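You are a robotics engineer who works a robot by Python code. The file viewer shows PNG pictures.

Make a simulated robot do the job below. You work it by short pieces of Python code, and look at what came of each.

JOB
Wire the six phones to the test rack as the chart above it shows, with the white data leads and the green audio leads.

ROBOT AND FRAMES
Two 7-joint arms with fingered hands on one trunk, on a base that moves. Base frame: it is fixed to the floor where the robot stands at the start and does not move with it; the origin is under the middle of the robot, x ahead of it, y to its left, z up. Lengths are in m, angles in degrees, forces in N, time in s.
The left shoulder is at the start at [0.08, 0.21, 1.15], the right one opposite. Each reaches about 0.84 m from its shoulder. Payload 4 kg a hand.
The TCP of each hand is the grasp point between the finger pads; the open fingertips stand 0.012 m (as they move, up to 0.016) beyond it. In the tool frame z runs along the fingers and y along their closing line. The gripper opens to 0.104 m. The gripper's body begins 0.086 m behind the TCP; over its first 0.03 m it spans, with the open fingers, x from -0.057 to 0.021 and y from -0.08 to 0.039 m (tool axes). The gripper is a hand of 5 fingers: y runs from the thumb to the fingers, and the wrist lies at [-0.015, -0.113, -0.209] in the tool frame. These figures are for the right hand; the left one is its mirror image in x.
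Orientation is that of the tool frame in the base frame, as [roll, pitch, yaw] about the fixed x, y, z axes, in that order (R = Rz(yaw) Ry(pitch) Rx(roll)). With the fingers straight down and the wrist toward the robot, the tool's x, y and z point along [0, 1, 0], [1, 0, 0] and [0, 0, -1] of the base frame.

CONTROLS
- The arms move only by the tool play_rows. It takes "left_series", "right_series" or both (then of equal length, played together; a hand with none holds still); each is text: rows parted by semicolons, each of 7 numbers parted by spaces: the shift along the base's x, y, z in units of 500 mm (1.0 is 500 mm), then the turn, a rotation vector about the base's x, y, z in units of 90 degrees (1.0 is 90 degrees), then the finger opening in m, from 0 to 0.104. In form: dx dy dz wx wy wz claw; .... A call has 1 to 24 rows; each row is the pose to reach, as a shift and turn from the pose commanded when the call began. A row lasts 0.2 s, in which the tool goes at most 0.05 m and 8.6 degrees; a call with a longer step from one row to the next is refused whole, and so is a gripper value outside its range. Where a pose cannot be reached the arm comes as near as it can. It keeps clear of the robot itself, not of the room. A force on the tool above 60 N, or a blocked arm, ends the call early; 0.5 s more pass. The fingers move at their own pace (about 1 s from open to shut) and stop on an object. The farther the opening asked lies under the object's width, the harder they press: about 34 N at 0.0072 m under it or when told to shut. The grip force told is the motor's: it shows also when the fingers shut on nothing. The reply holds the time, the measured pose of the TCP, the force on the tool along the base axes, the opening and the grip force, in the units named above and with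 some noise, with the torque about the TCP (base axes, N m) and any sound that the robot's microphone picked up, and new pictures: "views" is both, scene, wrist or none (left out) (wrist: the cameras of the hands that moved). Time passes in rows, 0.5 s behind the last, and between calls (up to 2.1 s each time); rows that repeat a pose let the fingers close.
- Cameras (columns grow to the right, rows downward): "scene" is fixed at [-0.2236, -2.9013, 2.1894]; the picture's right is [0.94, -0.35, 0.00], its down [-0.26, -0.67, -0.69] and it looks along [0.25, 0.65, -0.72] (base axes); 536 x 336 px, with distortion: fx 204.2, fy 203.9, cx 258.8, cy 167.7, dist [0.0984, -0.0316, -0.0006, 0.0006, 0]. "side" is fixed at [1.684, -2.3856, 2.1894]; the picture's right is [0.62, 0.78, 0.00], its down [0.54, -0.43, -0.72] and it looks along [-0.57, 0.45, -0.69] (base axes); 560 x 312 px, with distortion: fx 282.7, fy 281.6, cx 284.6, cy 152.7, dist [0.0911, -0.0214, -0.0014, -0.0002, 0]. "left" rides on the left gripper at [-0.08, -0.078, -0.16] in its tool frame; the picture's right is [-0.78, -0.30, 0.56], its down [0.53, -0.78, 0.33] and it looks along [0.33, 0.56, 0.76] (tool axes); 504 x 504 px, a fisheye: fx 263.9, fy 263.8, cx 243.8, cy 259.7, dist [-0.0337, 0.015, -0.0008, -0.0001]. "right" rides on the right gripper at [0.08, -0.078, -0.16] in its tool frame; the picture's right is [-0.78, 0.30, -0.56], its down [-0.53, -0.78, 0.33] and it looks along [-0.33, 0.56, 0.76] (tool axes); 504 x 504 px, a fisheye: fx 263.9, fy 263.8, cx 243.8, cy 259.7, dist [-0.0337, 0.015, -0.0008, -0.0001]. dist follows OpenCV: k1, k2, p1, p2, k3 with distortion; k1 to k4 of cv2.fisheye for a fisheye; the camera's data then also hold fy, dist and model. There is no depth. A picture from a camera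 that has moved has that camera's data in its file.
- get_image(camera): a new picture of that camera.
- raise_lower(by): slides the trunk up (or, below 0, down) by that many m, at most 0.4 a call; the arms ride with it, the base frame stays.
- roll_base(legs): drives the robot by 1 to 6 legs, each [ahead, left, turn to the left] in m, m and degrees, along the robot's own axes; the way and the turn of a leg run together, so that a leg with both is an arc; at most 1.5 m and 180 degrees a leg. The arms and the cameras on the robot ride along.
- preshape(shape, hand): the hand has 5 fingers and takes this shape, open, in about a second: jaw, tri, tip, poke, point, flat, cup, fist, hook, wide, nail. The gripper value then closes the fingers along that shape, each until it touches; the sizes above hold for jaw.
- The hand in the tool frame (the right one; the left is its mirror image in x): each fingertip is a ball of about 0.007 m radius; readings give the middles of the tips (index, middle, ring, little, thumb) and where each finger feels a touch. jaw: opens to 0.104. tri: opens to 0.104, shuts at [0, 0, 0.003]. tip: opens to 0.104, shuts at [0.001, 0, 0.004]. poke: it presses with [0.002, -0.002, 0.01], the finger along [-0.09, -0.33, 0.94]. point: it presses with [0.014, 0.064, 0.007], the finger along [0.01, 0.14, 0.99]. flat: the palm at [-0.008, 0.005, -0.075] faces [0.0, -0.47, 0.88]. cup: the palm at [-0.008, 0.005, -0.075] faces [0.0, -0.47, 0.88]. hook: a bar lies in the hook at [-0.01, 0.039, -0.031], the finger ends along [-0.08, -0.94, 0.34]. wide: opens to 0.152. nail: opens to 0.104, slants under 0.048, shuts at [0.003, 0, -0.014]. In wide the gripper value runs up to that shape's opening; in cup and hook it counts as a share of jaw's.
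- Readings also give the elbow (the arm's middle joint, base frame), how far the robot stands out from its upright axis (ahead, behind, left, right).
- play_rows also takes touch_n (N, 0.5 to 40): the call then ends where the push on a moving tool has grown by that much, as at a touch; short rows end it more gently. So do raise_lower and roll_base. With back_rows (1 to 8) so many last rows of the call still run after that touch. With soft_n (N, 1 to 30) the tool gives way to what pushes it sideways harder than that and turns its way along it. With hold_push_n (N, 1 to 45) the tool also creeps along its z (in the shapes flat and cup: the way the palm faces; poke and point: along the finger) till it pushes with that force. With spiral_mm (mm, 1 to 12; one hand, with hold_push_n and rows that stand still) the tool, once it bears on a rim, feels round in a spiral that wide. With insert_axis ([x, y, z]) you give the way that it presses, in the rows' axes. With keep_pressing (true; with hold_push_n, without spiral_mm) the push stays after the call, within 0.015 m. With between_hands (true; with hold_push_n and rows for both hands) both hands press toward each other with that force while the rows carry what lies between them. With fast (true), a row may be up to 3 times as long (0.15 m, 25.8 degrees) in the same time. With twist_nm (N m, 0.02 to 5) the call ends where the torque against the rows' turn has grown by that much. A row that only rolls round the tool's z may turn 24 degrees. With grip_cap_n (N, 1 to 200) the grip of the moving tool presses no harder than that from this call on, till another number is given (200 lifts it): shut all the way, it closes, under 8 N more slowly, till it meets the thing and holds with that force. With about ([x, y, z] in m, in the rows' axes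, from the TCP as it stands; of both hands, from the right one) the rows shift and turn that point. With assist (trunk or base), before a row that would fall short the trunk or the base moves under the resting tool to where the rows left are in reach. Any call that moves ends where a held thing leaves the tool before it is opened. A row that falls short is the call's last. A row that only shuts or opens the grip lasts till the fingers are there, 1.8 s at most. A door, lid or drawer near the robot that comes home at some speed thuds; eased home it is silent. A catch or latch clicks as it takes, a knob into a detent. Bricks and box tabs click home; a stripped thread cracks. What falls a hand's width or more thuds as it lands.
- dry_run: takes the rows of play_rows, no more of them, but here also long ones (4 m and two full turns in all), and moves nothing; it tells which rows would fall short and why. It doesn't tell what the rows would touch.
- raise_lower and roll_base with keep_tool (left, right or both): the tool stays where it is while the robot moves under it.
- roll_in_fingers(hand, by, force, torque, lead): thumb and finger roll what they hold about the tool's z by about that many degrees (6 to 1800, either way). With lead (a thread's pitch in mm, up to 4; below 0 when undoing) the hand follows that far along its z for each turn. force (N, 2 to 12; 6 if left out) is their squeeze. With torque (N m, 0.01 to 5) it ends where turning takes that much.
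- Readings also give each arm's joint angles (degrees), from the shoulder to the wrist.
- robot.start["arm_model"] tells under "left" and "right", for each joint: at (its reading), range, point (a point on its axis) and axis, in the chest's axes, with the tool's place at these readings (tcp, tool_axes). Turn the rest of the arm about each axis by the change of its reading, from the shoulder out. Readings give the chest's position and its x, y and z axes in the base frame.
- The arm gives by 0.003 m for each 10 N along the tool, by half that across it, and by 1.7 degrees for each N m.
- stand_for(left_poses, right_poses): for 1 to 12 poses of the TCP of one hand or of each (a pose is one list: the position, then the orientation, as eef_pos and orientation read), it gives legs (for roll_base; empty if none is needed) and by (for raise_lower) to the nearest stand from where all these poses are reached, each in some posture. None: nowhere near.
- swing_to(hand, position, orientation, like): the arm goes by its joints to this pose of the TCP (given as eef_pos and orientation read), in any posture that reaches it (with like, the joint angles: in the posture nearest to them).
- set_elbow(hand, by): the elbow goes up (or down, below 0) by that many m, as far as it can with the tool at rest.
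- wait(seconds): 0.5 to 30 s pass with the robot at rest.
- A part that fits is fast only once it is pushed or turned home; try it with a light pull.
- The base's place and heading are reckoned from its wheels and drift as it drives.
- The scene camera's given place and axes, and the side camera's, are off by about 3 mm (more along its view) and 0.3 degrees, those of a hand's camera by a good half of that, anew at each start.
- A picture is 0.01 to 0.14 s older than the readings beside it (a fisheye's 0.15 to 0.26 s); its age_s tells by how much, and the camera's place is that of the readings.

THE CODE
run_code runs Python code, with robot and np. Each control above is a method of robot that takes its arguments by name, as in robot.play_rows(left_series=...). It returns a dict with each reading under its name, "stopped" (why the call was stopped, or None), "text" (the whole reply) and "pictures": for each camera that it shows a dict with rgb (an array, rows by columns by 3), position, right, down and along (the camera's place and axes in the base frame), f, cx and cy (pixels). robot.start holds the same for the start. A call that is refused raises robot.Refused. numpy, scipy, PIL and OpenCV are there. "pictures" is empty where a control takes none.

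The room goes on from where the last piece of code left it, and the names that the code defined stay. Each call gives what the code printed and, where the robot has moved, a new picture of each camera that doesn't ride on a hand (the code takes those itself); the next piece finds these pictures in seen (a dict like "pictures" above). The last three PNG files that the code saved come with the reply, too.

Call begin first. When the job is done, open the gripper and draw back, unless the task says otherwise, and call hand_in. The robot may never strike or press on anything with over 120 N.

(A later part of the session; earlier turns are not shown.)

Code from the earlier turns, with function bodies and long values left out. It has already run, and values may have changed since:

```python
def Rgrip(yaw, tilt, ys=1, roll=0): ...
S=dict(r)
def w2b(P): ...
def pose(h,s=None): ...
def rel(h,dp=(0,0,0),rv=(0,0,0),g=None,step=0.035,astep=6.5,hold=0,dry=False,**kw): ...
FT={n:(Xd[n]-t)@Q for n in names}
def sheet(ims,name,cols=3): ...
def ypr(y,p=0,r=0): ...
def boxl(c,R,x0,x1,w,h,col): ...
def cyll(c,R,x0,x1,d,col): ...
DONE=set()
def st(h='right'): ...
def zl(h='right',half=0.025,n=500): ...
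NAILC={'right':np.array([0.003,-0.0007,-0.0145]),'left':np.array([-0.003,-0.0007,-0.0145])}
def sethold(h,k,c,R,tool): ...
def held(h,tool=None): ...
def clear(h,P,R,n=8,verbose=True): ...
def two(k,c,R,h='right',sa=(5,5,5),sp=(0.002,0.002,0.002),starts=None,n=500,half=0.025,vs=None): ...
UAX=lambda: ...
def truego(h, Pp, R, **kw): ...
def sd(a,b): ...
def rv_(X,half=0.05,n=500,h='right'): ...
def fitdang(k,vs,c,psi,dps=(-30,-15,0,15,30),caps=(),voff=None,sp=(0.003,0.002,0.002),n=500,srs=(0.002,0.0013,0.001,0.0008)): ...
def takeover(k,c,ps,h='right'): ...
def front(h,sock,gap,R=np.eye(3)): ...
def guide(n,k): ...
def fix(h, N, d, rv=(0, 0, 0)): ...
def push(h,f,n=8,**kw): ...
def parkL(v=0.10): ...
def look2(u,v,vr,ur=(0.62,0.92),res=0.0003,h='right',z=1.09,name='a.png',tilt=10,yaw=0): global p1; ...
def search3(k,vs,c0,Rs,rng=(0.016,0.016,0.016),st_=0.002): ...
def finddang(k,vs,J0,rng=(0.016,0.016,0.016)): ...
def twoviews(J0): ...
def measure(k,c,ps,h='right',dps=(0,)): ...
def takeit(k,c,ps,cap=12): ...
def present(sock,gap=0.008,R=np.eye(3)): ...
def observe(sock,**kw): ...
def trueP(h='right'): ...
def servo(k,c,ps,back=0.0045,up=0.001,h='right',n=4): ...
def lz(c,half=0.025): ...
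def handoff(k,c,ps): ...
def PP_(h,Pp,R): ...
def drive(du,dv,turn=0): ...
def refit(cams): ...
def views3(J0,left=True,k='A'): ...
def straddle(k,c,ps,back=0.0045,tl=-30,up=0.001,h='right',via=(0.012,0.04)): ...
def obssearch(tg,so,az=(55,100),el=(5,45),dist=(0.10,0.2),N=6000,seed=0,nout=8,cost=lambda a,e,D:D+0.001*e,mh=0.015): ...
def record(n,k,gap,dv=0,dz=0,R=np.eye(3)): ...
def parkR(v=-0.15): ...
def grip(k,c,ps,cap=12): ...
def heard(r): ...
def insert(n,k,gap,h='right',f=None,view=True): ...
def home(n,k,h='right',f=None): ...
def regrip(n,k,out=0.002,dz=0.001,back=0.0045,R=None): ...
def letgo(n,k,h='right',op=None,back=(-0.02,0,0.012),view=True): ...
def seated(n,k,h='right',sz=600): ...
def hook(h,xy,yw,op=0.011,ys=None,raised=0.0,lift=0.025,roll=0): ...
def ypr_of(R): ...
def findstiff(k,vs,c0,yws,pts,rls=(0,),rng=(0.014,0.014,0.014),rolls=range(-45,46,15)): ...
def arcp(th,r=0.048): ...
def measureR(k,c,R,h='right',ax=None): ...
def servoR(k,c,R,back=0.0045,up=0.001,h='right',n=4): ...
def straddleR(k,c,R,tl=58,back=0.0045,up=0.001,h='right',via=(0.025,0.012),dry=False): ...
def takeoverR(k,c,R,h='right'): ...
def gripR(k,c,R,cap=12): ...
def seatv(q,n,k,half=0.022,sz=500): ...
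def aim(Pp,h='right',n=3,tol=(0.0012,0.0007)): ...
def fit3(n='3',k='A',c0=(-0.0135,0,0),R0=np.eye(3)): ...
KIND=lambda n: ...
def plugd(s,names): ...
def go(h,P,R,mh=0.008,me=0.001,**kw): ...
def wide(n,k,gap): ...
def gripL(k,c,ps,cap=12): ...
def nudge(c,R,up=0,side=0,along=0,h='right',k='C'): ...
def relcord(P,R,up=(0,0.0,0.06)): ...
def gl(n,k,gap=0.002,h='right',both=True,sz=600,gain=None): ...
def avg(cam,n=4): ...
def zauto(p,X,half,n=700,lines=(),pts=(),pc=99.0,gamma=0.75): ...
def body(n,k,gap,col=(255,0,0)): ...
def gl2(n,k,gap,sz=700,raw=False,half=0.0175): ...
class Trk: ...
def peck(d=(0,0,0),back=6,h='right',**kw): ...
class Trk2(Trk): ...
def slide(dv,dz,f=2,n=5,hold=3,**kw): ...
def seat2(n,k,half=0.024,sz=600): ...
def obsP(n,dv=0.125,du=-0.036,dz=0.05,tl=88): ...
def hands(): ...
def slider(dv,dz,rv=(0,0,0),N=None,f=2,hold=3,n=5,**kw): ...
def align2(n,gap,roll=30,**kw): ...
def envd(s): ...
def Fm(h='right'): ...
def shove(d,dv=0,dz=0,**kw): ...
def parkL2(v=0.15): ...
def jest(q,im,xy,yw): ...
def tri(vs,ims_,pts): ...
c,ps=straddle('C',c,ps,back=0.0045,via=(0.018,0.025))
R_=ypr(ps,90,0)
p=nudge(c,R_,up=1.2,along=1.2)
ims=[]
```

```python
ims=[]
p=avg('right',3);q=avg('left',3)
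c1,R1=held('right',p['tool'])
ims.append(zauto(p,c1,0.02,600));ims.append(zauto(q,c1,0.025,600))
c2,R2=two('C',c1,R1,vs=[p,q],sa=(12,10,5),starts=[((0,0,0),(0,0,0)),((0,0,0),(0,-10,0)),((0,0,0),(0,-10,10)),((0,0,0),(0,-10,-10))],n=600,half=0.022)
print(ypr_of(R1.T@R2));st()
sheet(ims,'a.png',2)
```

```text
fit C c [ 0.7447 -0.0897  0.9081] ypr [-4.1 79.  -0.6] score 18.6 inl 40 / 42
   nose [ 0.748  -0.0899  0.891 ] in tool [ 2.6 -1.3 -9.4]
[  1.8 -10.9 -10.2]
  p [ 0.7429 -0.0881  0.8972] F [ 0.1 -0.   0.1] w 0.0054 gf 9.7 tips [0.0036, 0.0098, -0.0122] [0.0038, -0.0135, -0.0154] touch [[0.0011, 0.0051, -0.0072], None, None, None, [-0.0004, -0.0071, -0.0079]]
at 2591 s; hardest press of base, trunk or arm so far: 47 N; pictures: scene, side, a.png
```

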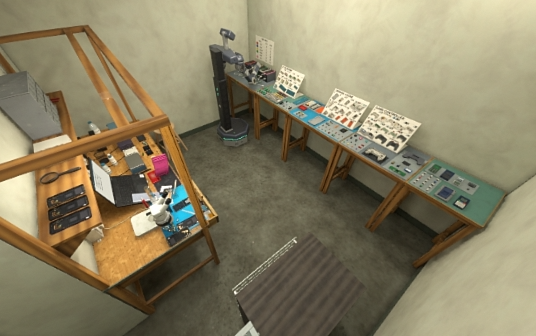

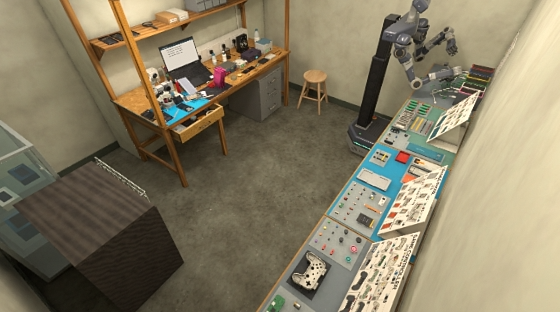

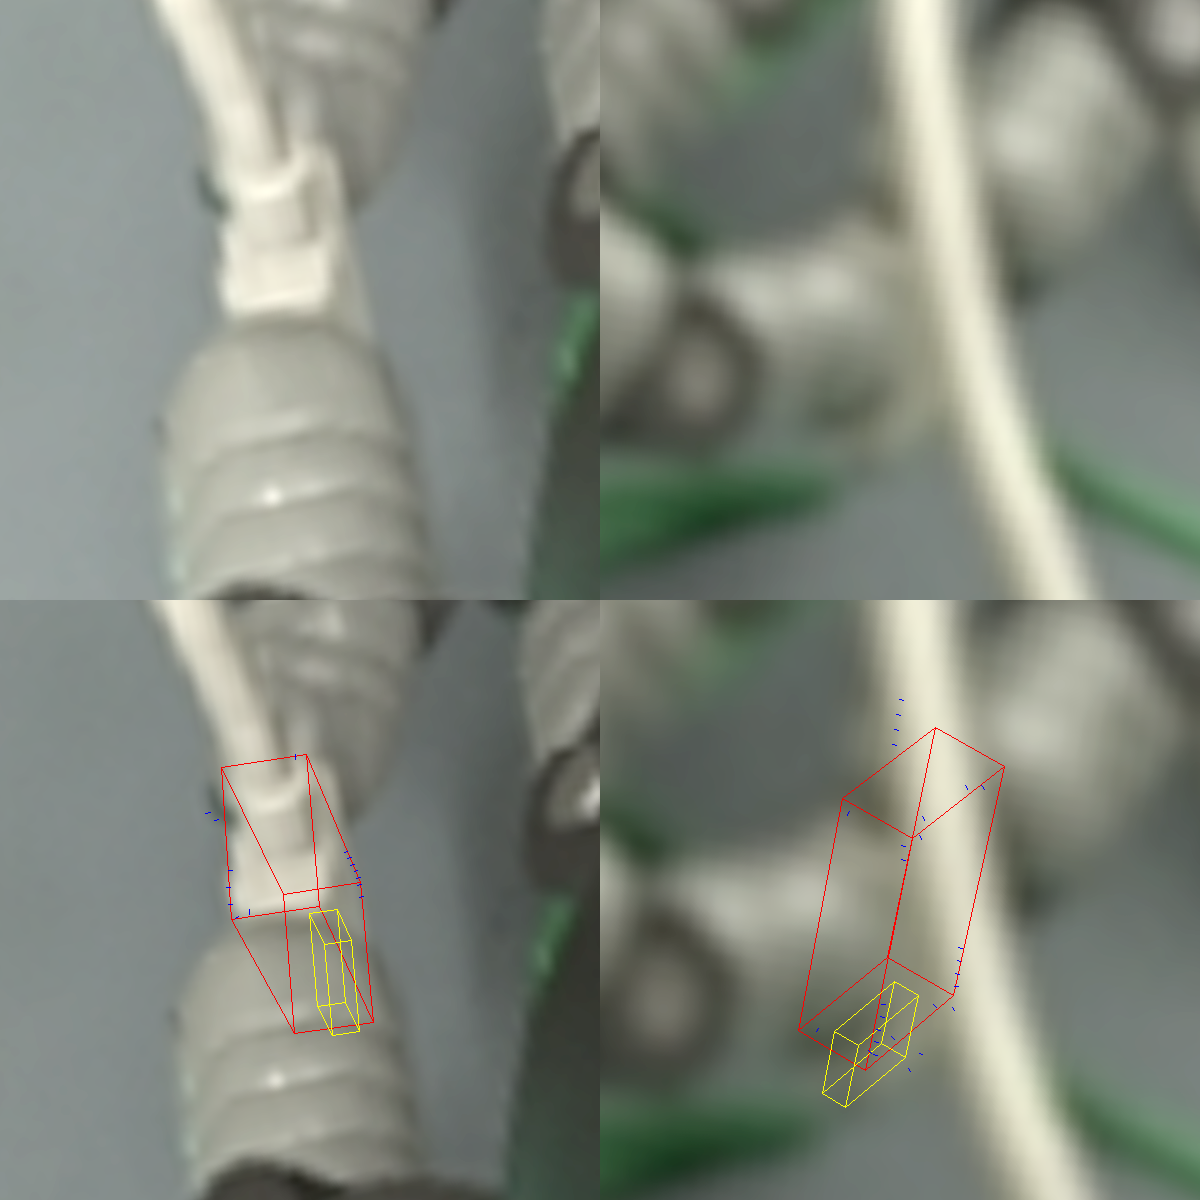

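```python
ims=[]
sethold('right','C',c1+R1[:,2]*0.0008,R1@ypr(0,-10,0),p['tool'])
P,R=pose('right');go('right',P+[0.0,-0.01,0.085],R,step=0.015);st()
P,Rt=front('right','greenC',0.09,ypr(0,40,0));go('right',P+[0,-0.01,0.03],Rt,step=0.015,astep=6);st()
present('greenC',0.016,ypr(0,0,0))
go('left',np.array([0.86,0.05,1.10]),Rgrip(-10,75,-1))
obsP('greenC');print(hands())
gl2('greenC','C',0.016,half=0.025)
sheet(ims,'a.png',2)
```

```text
p [ 0.7436 -0.0996  0.9833] F [-0.6 -0.  -0.5] w 0.006 gf 9.6 tips [0.0044, 0.0099, -0.013] [0.0035, -0.014, -0.0159] touch [[0.0012, 0.0044, -0.0079], None, None, None, [0.0002, -0.0064, -0.0081]]
  p [ 0.8012 -0.1012  0.9805] F [ 0.5  0.  -0.6] w 0.006 gf 10.1 tips [0.0044, 0.0099, -0.013] [0.0035, -0.014, -0.0159] touch [[0.0012, 0.0051, -0.0082], None, None, None, [0.0001, -0.0074, -0.0082]]
  p [ 0.8828 -0.0889  0.9579] F [-0.1  0.   0.1] w 0.0062 gf 9.5 tips [0.0044, 0.0099, -0.013] [0.0043, -0.0125, -0.0147] touch [[0.0009, 0.0055, -0.0089], None, None, None, [0.0011, -0.0082, -0.0083]]
0.04
  reg True True
  p [ 0.8818 -0.0896  0.9574] F [ 0.3 -0.2 -0. ] w 0.0062 gf 9.7 tips [0.0044, 0.0099, -0.013] [0.0043, -0.0125, -0.0147] touch [[0.0014, 0.0054, -0.0079], None, None, None, [0.0007, -0.0088, -0.0082]]
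at 2608 s; hardest press of base, trunk or arm so far: 47 N; pictures: scene, side, a.png
```

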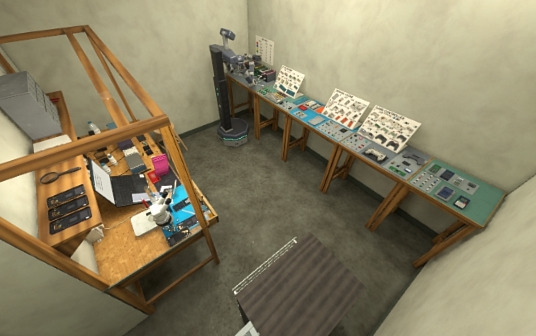

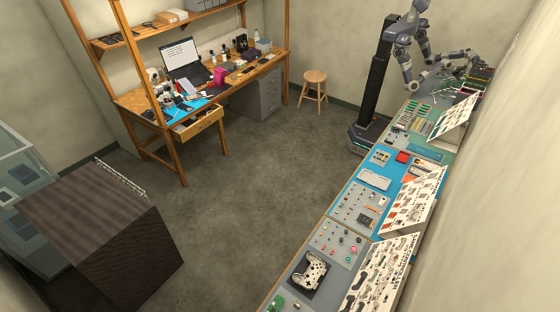

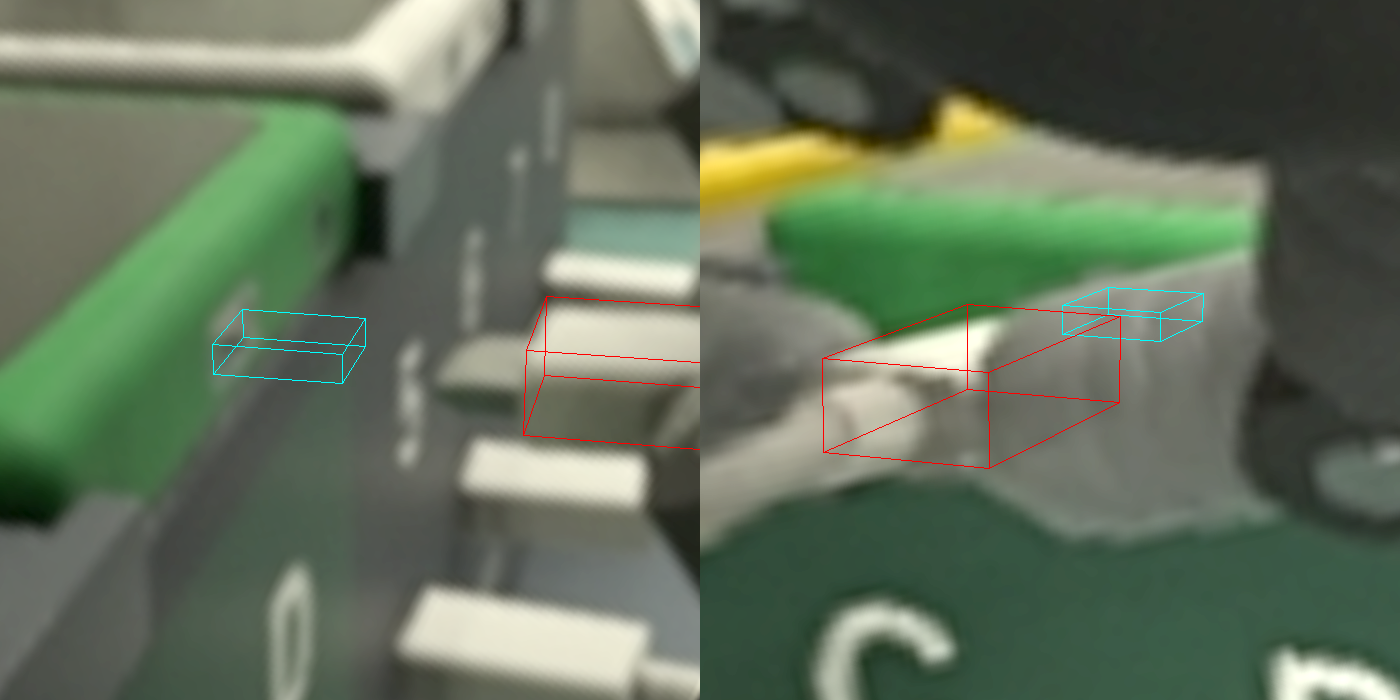

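```python
ims=[]
def portl(n,col=(255,0,0)):
    if n.endswith('J'): return cyll(FT[n],np.eye(3),-1e-5,0,0.0036,col)
    return boxl(FT[n],np.eye(3),-1e-5,0,0.0085,0.0028,col)
rel('right',[0,0.004,-0.012],step=0.006,hold=2)
p=avg('right',6);q=avg('left',6);print(p['ok'],q['ok'])
ims.append(zauto(q,FT['greenC'],0.012,600,lines=portl('greenC')));ims.append(zauto(p,FT['greenC'],0.012,600,lines=portl('greenC')))
ims.append(zauto(q,FT['greenJ'],0.012,600,lines=portl('greenJ')));ims.append(zauto(p,FT['greenC'],0.04,600,lines=portl('greenJ')))
sheet(ims,'a.png',2)
```

```text
True True
at 2610 s; hardest press of base, trunk or arm so far: 47 N; pictures: scene, side, a.png
```

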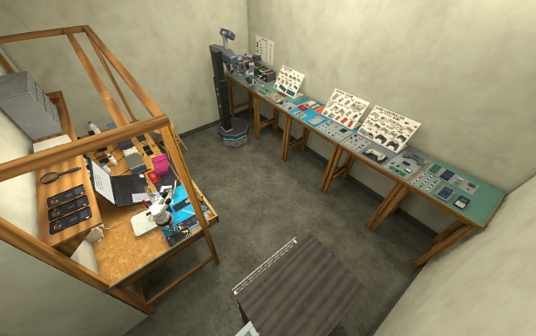

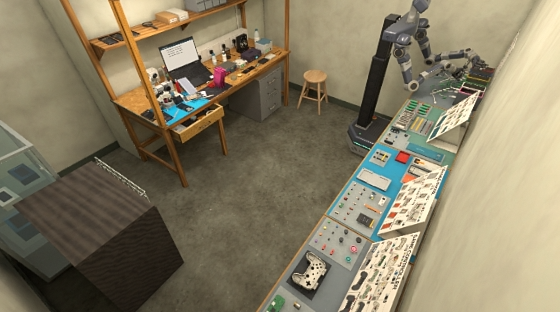

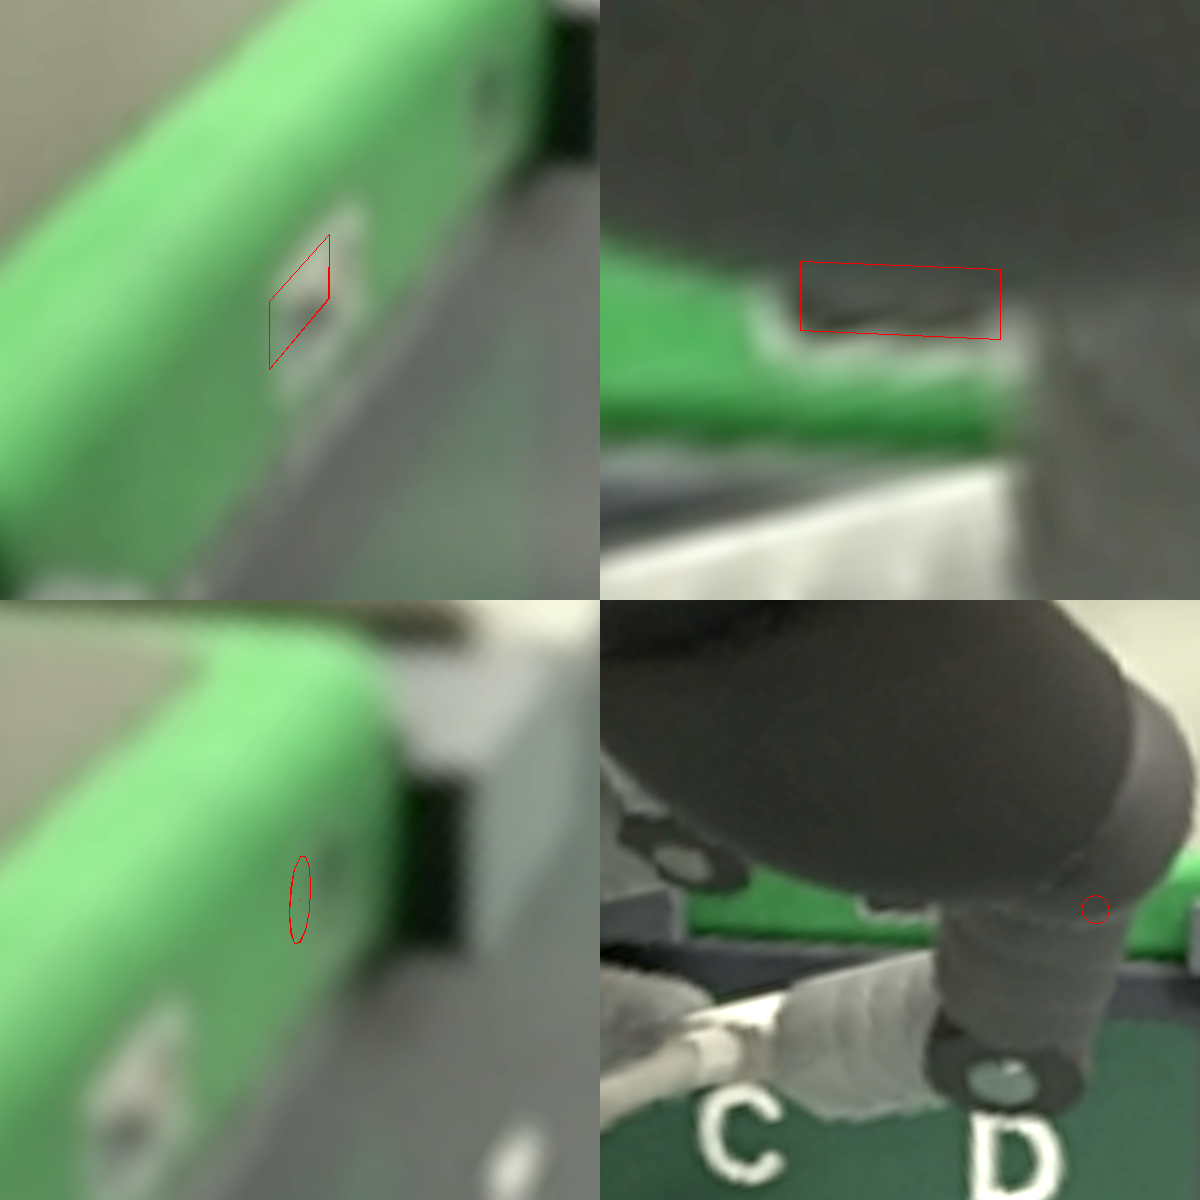

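```python
ims=[]
FT0=globals().get('FT0') or {k:v.copy() for k,v in FT.items()}
GOFF=-0.0009
rel('right',[0.0,-0.004,0.0128],step=0.006)
fix('right',FT['greenC']+[-0.016,0,0],(12.0,0,0),(1.5,-1,0))
gl2('greenC','C',0.004,half=0.015)
sheet(ims,'a.png',2)
```

```text
reg True True
  p [ 0.895  -0.0886  0.957 ] F [-0.3  0.3 -0.4] w 0.0061 gf 10.2 tips [0.0044, 0.0099, -0.013] [0.0038, -0.0127, -0.0152] touch [[0.0009, 0.0052, -0.0085], None, None, None, [0.0004, -0.0078, -0.0093]]
at 2613 s; hardest press of base, trunk or arm so far: 47 N; pictures: scene, side, a.png
```

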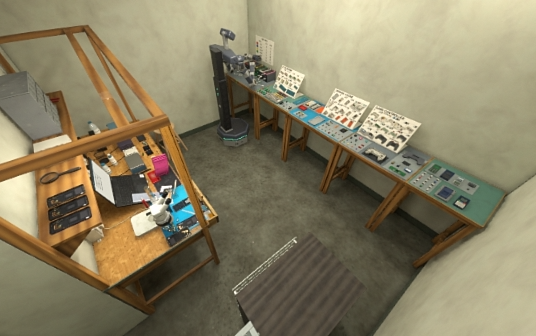

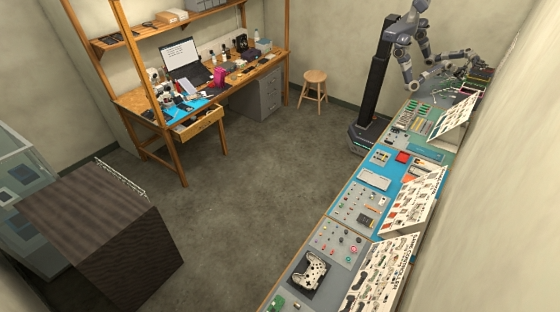

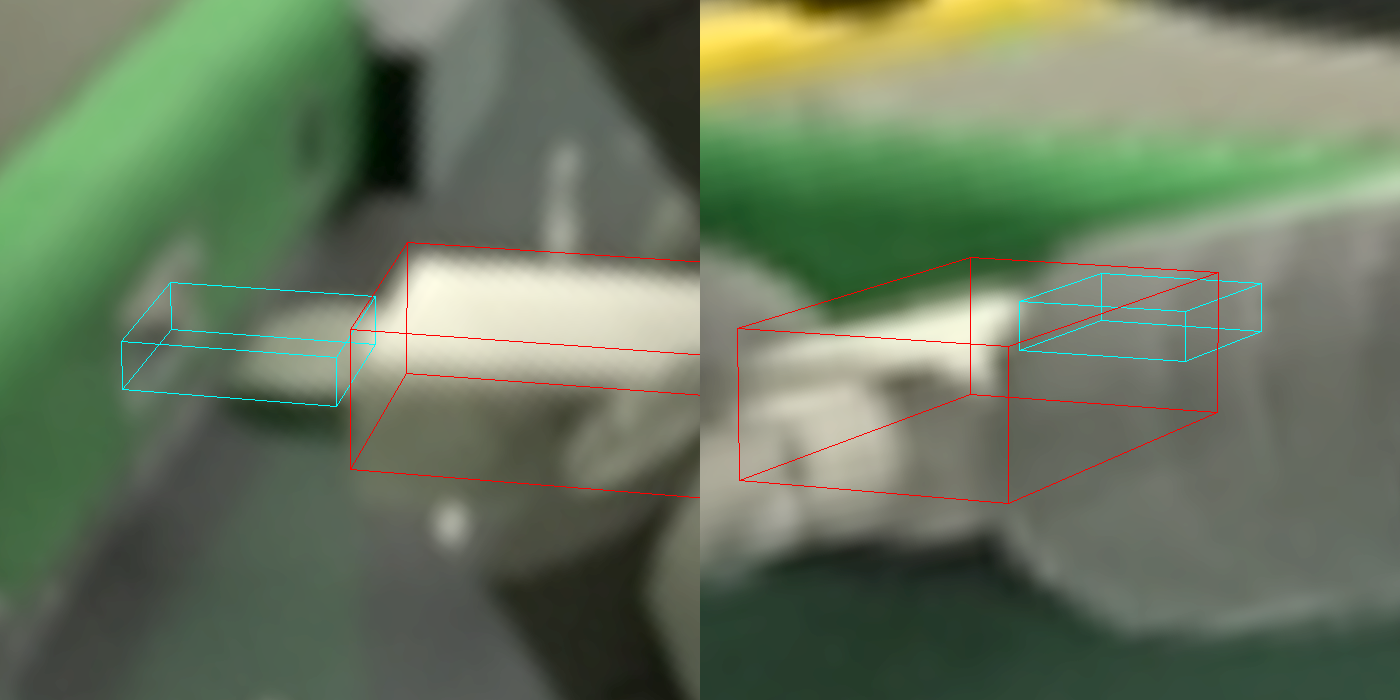

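```python
ims=[]
fix('right',FT['greenC']+[-0.004,0,0],(0.8,-0.2,1.1),(1.5,0,2.5))
gl2('greenC','C',0.003,half=0.013)
sheet(ims,'a.png',2)
```

```text
reg True True
  p [ 0.8945 -0.0897  0.9587] F [ 0.2 -0.2 -0.1] w 0.0061 gf 9.9 tips [0.0044, 0.0099, -0.013] [0.0038, -0.0127, -0.0152] touch [[0.0005, 0.0048, -0.0081], None, None, None, [-0.0005, -0.0076, -0.0075]]
at 2614 s; hardest press of base, trunk or arm so far: 47 N; pictures: scene, side, a.png
```

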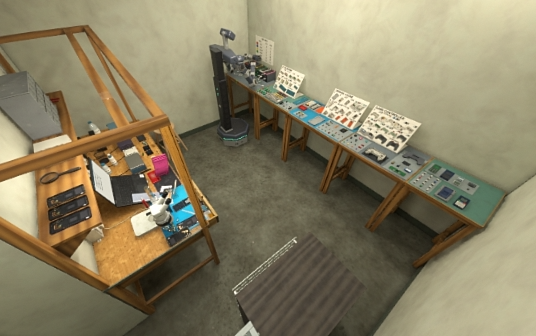

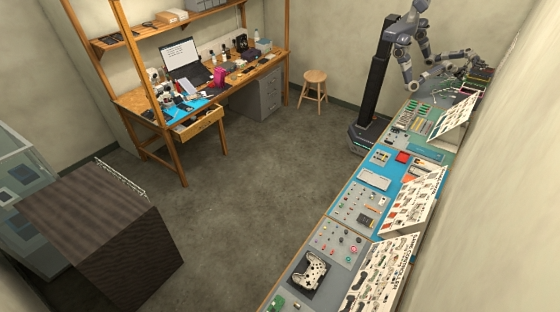

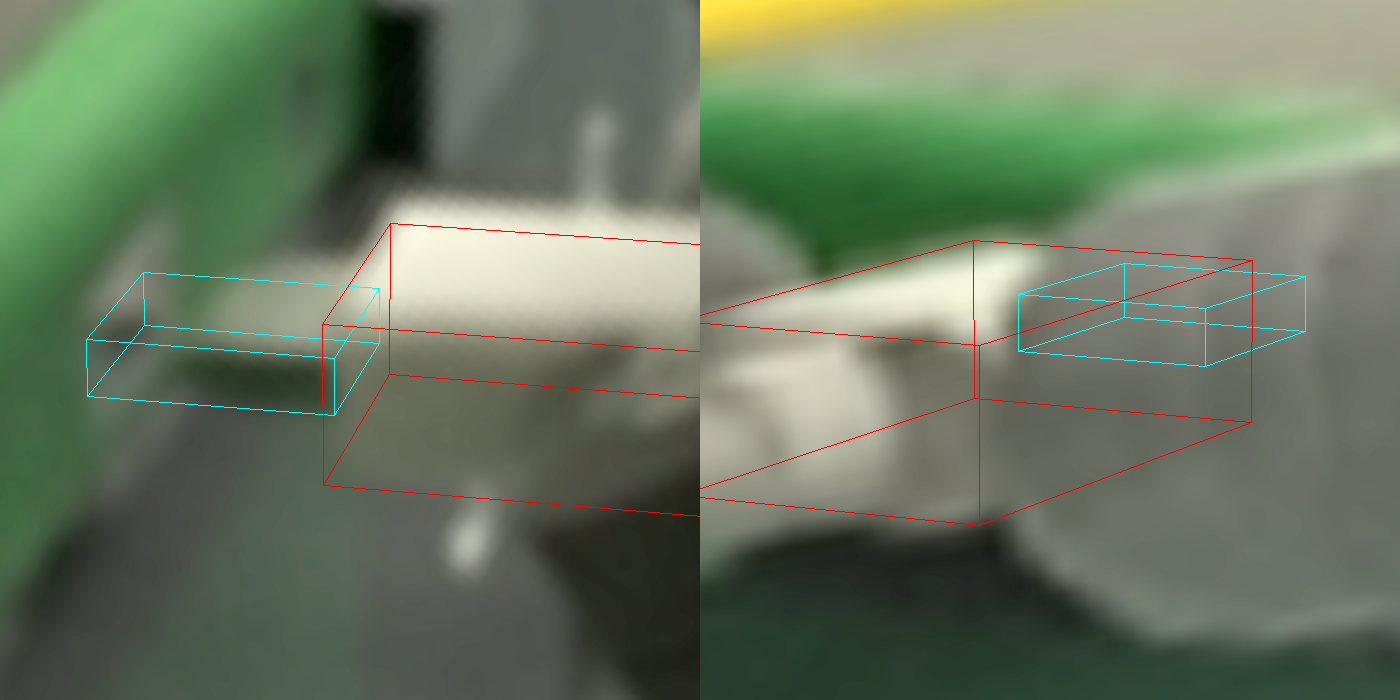

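```python
ims=[]
rel('right',[0,0,-0.0002],hold=7,hold_push_n=2,insert_axis=UAX());st()
gl2('greenC','C',-0.001,half=0.013)
sheet(ims,'a.png',2)
```

```text
p [ 0.8984 -0.0917  0.9574] F [-0.9  0.3  0. ] w 0.0062 gf 10.2 tips [0.0048, 0.0086, -0.0134] [0.0038, -0.0127, -0.0152] touch [[0.0012, 0.005, -0.0088], None, None, None, [0.0009, -0.0077, -0.009]]
  reg True True
  p [ 0.8985 -0.0918  0.9574] F [-1.9  1.  -0.5] w 0.0062 gf 9.8 tips [0.0048, 0.0086, -0.0134] [0.0038, -0.0127, -0.0152] touch [[0.001, 0.0047, -0.009], None, None, None, [0.0008, -0.0078, -0.0088]]
at 2617 s; hardest press of base, trunk or arm so far: 47 N; pictures: scene, side, a.png
```

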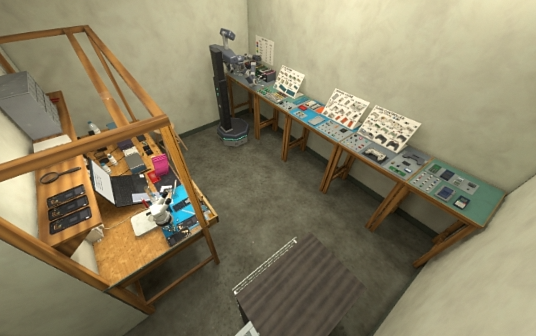

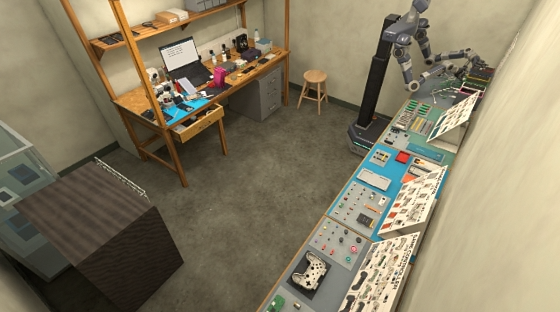

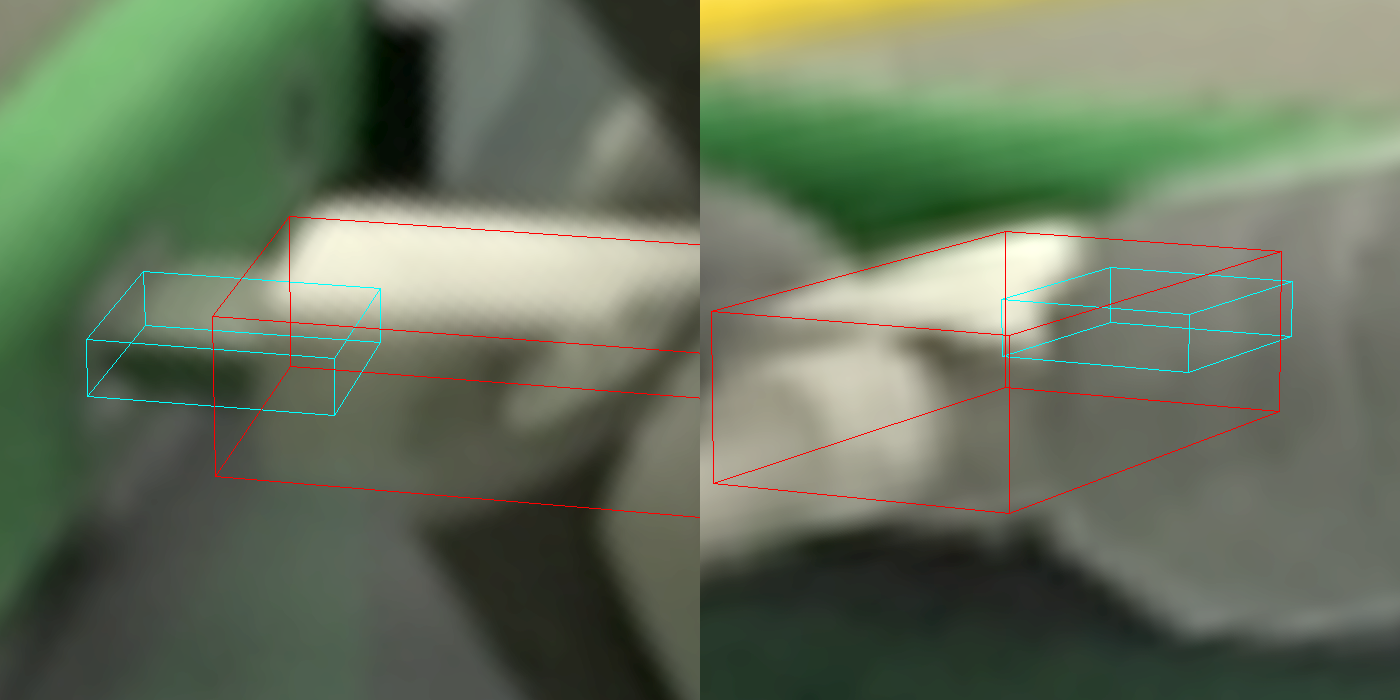

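```python
ims=[]
slide(0.9,0,f=2.5);st()
gl2('greenC','C',-0.001,half=0.013)
sheet(ims,'a.png',2)
```

```text
p [ 0.8994 -0.0889  0.9574] F [-2.  -0.2 -0.3] w 0.0064 gf 10.1 tips [0.0046, 0.0087, -0.0139] [0.0049, -0.0134, -0.0151] touch [[0.0019, 0.0044, -0.0105], None, None, None, [0.002, -0.0083, -0.01]]
  reg True True
  p [ 0.8994 -0.0889  0.9574] F [-1.2  0.1  0.2] w 0.0064 gf 10.3 tips [0.0046, 0.0087, -0.0139] [0.0049, -0.0134, -0.0151] touch [[0.0025, 0.0049, -0.0104], None, None, None, [0.0025, -0.0079, -0.0087]]
at 2620 s; hardest press of base, trunk or arm so far: 47 N; pictures: scene, side, a.png
```

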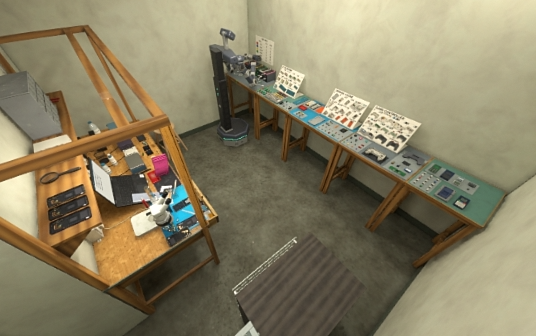

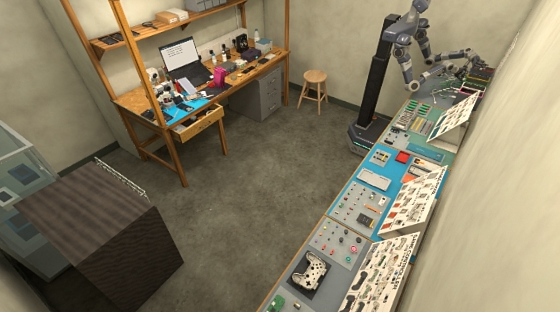

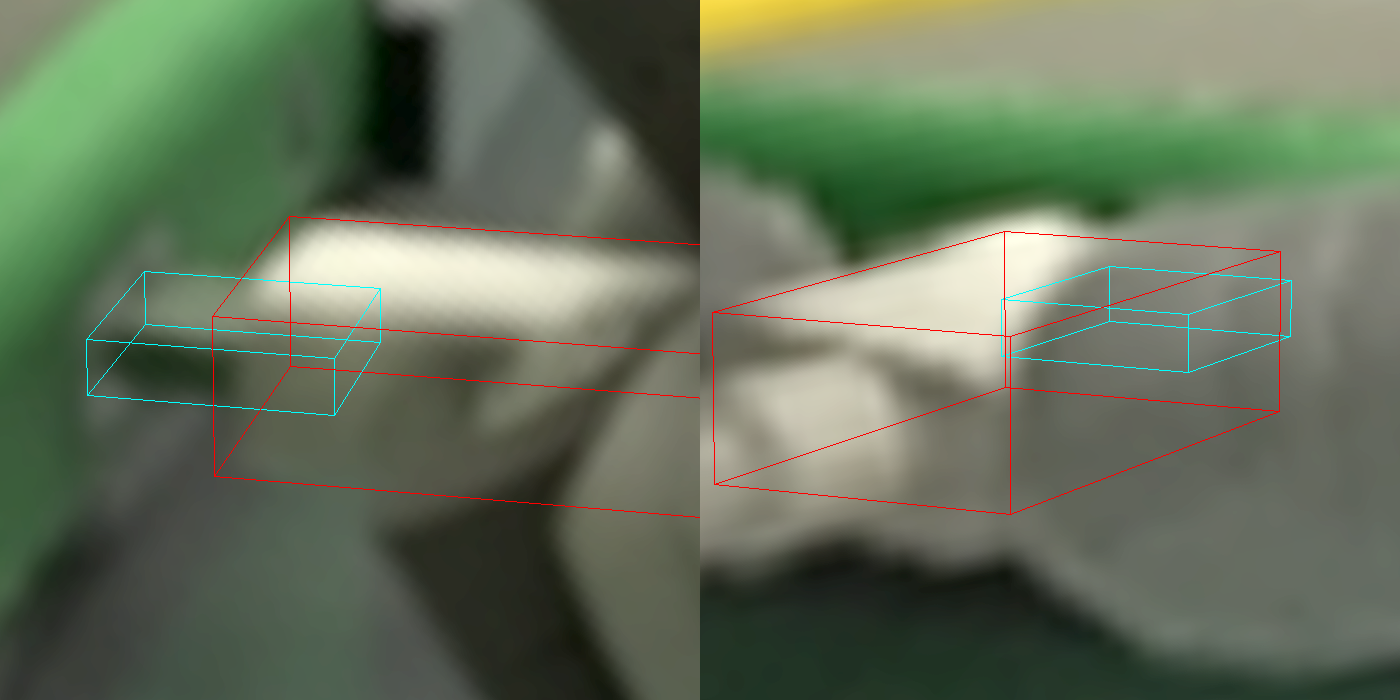

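```python
ims=[]
slider(0,0,(-3.5,2,0),FT['greenC'],f=3.2);st()
gl2('greenC','C',-0.001,half=0.013)
sheet(ims,'a.png',2)
```

```text
p [ 0.9003 -0.09    0.9584] F [-2.9 -0.7 -0.2] w 0.0065 gf 9.7 tips [0.0046, 0.0087, -0.0139] [0.0049, -0.0134, -0.0151] touch [[0.0021, 0.0046, -0.0098], None, None, None, [0.0023, -0.0077, -0.0101]]
  reg True True
  p [ 0.9003 -0.0901  0.9583] F [-3.7  0.  -0.2] w 0.0065 gf 9.9 tips [0.0046, 0.0087, -0.0139] [0.0049, -0.0134, -0.0151] touch [[0.0018, 0.0048, -0.0097], None, None, None, [0.0027, -0.0081, -0.0098]]
at 2623 s; hardest press of base, trunk or arm so far: 47 N; pictures: scene, side, a.png
```

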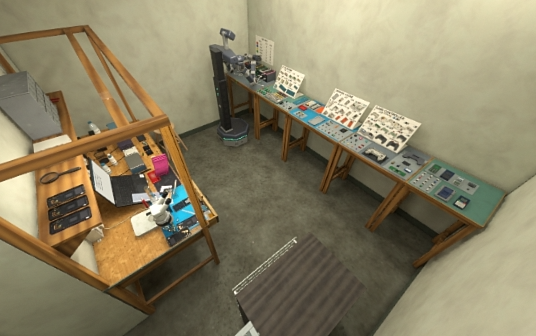

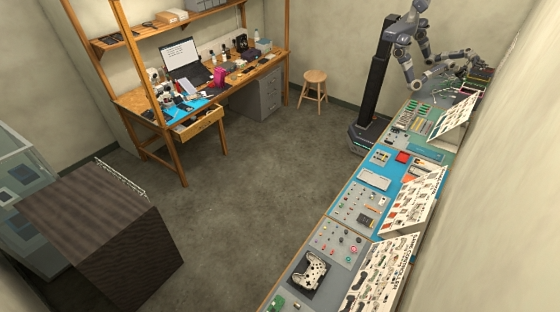

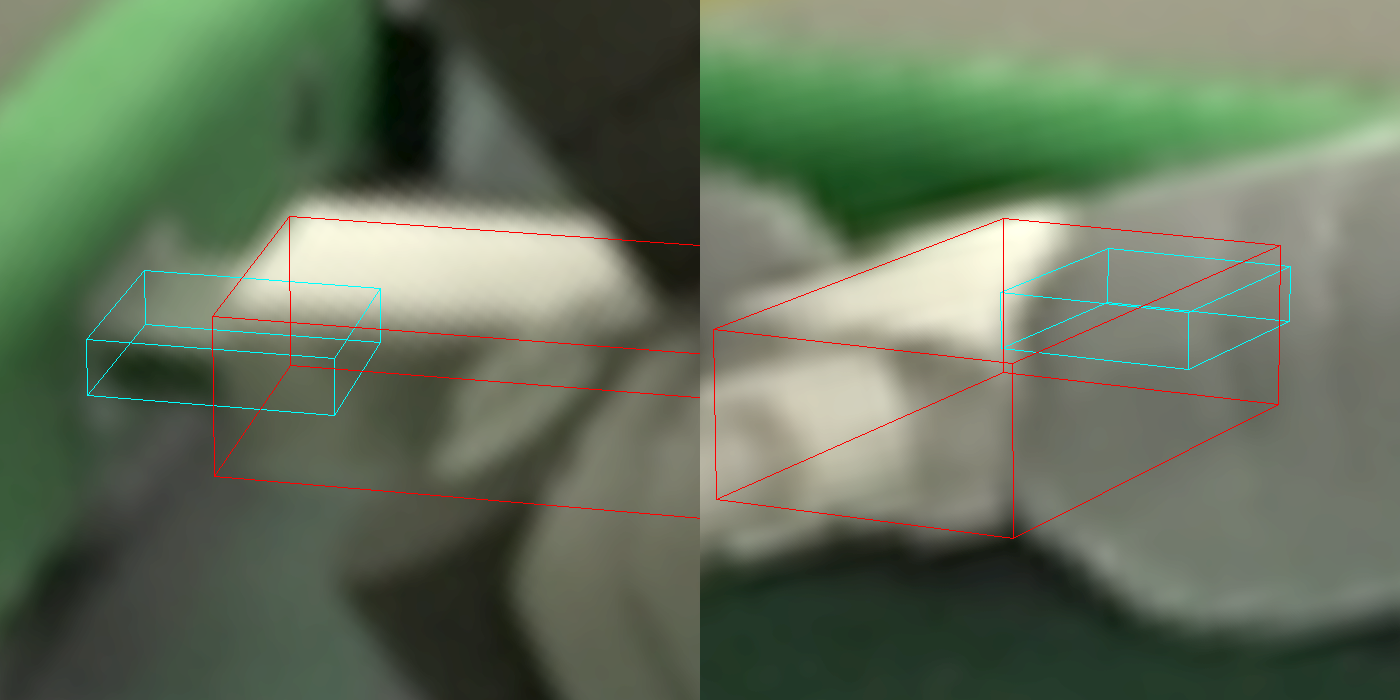

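```python
ims=[]
r=rel('right',np.array([0,-0.3,0])*1e-3,step=0.0001,hold=5,hold_push_n=6.5,insert_axis=UAX(),grip_cap_n=16);st();print(heard(r))
gl2('greenC','C',-0.003,half=0.013)
sheet(ims,'a.png',2)
```

```text
p [ 0.9007 -0.0887  0.9577] F [-6.3  0.2 -0.9] w 0.0059 gf 15.8 tips [0.0039, 0.0086, -0.0124] [0.0049, -0.0134, -0.0151] touch [[0.0014, 0.0047, -0.0087], None, None, None, [0.0025, -0.0083, -0.0087]]
False
  reg True True
  p [ 0.9007 -0.0887  0.9577] F [-6.7  0.  -0.8] w 0.0059 gf 16.4 tips [0.0039, 0.0086, -0.0124] [0.0049, -0.0134, -0.0151] touch [[0.0012, 0.0053, -0.0095], None, None, None, [0.0015, -0.0077, -0.0086]]
at 2626 s; hardest press of base, trunk or arm so far: 47 N; pictures: scene, side, a.png
```

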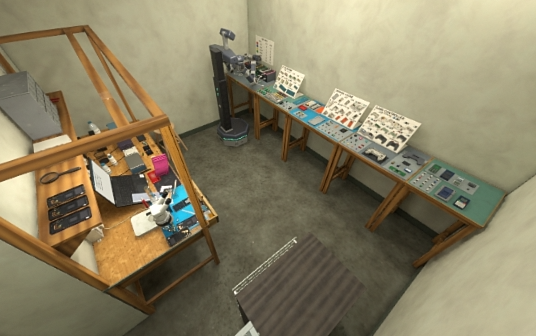

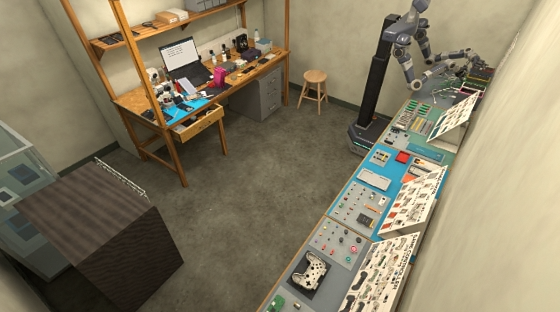

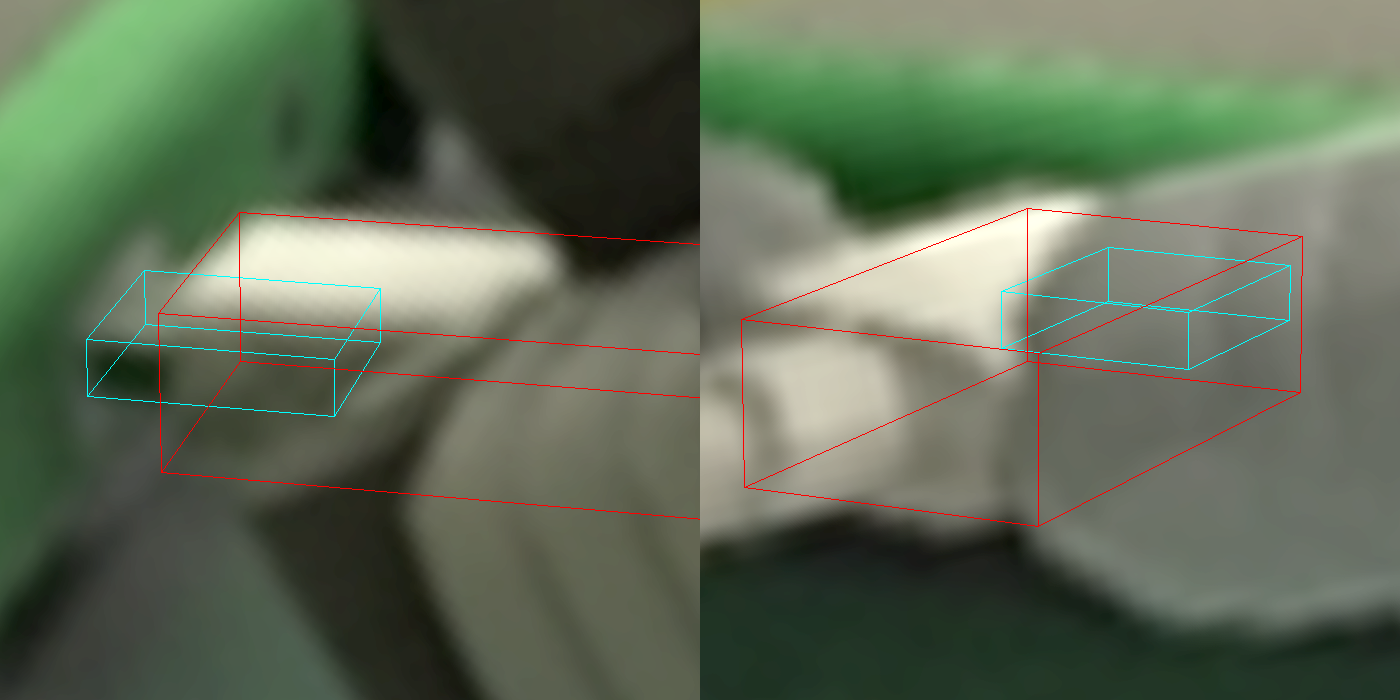

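```python
ims=[]
r=shove(0.8,-1.0,0,grip_cap_n=21)
for i in range(4):
    if heard(r) or Fm()[0]<-13 or np.abs(Fm()[1:]).max()>3.5: break
    r=shove(1.2)
gl2('greenC','C',-0.0063,half=0.013)
sheet(ims,'a.png',2)
```

```text
shove 0.8 F [-7.3 -0.5 -0.5] w 0.0058 gf 20.8  [[0.0013, 0.0061, -0.0082], [0.0012, -0.0071, -0.0093]]
  shove 1.2 F [-7.3 -0.3 -0.7] w 0.0058 gf 21.3  [[0.0012, 0.0054, -0.0085], [0.0011, -0.0082, -0.009]]
  shove 1.2 F [-8.8 -0.7 -0.6] w 0.0058 gf 21.5  [[0.0007, 0.0049, -0.0073], [0.0006, -0.0077, -0.01]]
  > heard: snap
  shove 1.2 F [-8.1 -0.5 -0.8] w 0.0058 gf 20.9 snap [[0.0008, 0.0048, -0.0081], [0.0013, -0.0093, -0.0092]]
  reg True True
  p [ 0.9053 -0.089   0.9576] F [-7.5 -0.7 -1. ] w 0.0058 gf 21.1 tips [0.0039, 0.0086, -0.0124] [0.0047, -0.0127, -0.015] touch [[0.0008, 0.0048, -0.008], None, None, None, [0.0013, -0.0079, -0.0093]]
at 2631 s; hardest press of base, trunk or arm so far: 47 N; pictures: scene, side, a.png
```

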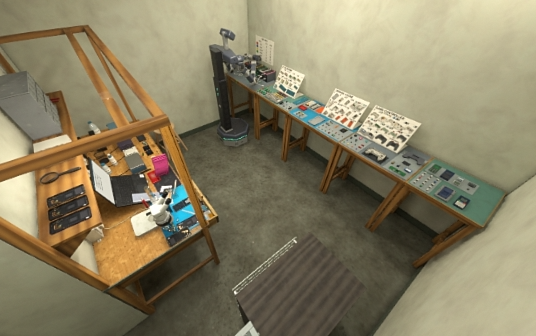

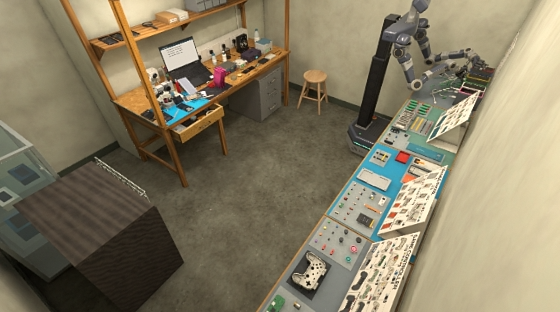

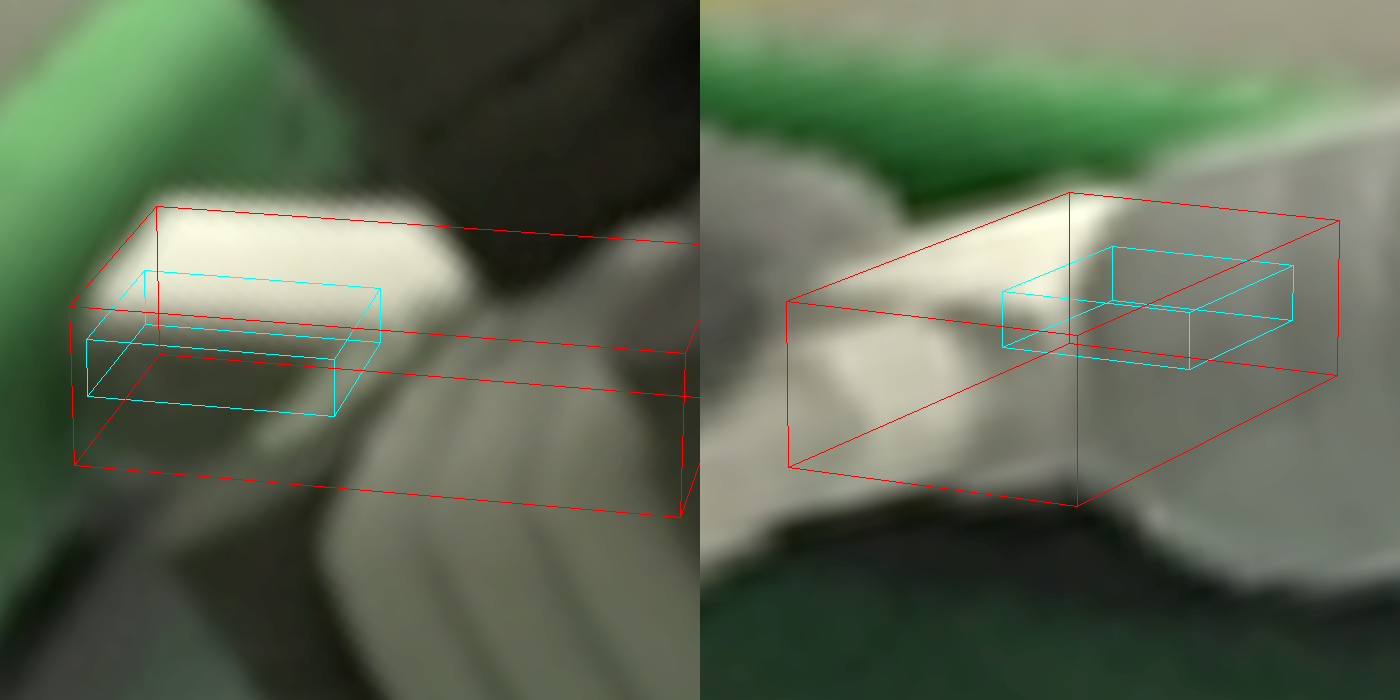

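```python
ims=[]
shove(1.2,-0.4,-0.3)
def release(n,k,op,back):
    F=Fm();shove(min(0,(F[0]+2)*0.35),grip_cap_n=12);rel('right',g=op,hold=2);st();print('  hands',hands())
    rel('right',back,step=0.005,hold=1);st();DONE.add(n)
release('greenC','C',0.018,(-0.012,-0.002,0.022))
seat2('greenC','C')
sheet(ims,'a.png',2)
```

```text
shove 1.2 F [-9.   0.1 -0.8] w 0.0061 gf 21.4  [[-0.0004, 0.0056, -0.0082], [0.001, -0.0072, -0.0094]]
STOPPED: stopped in row 8 (right hand): the held thing left the tool; the commanded pose is now the measured one
  shove -2.442198936481453 F [-1.  -2.1 -1.4] w 0.0 gf 12.5  []
  p [ 0.9082 -0.092   0.9574] F [-0.4 -0.1 -0.5] w 0.0186 gf 0.0 tips [0.0031, 0.0165, -0.0128] [0.003, -0.0171, -0.0156] touch None
  hands 0.022
  p [ 0.8955 -0.0934  0.9785] F [ 0.5  0.2 -0.6] w 0.0186 gf 0.0 tips [0.0031, 0.0165, -0.0128] [0.003, -0.0171, -0.0156] touch None
  reg True
  reg True
at 2639 s; hardest press of base, trunk or arm so far: 47 N; pictures: scene, side, a.png
```

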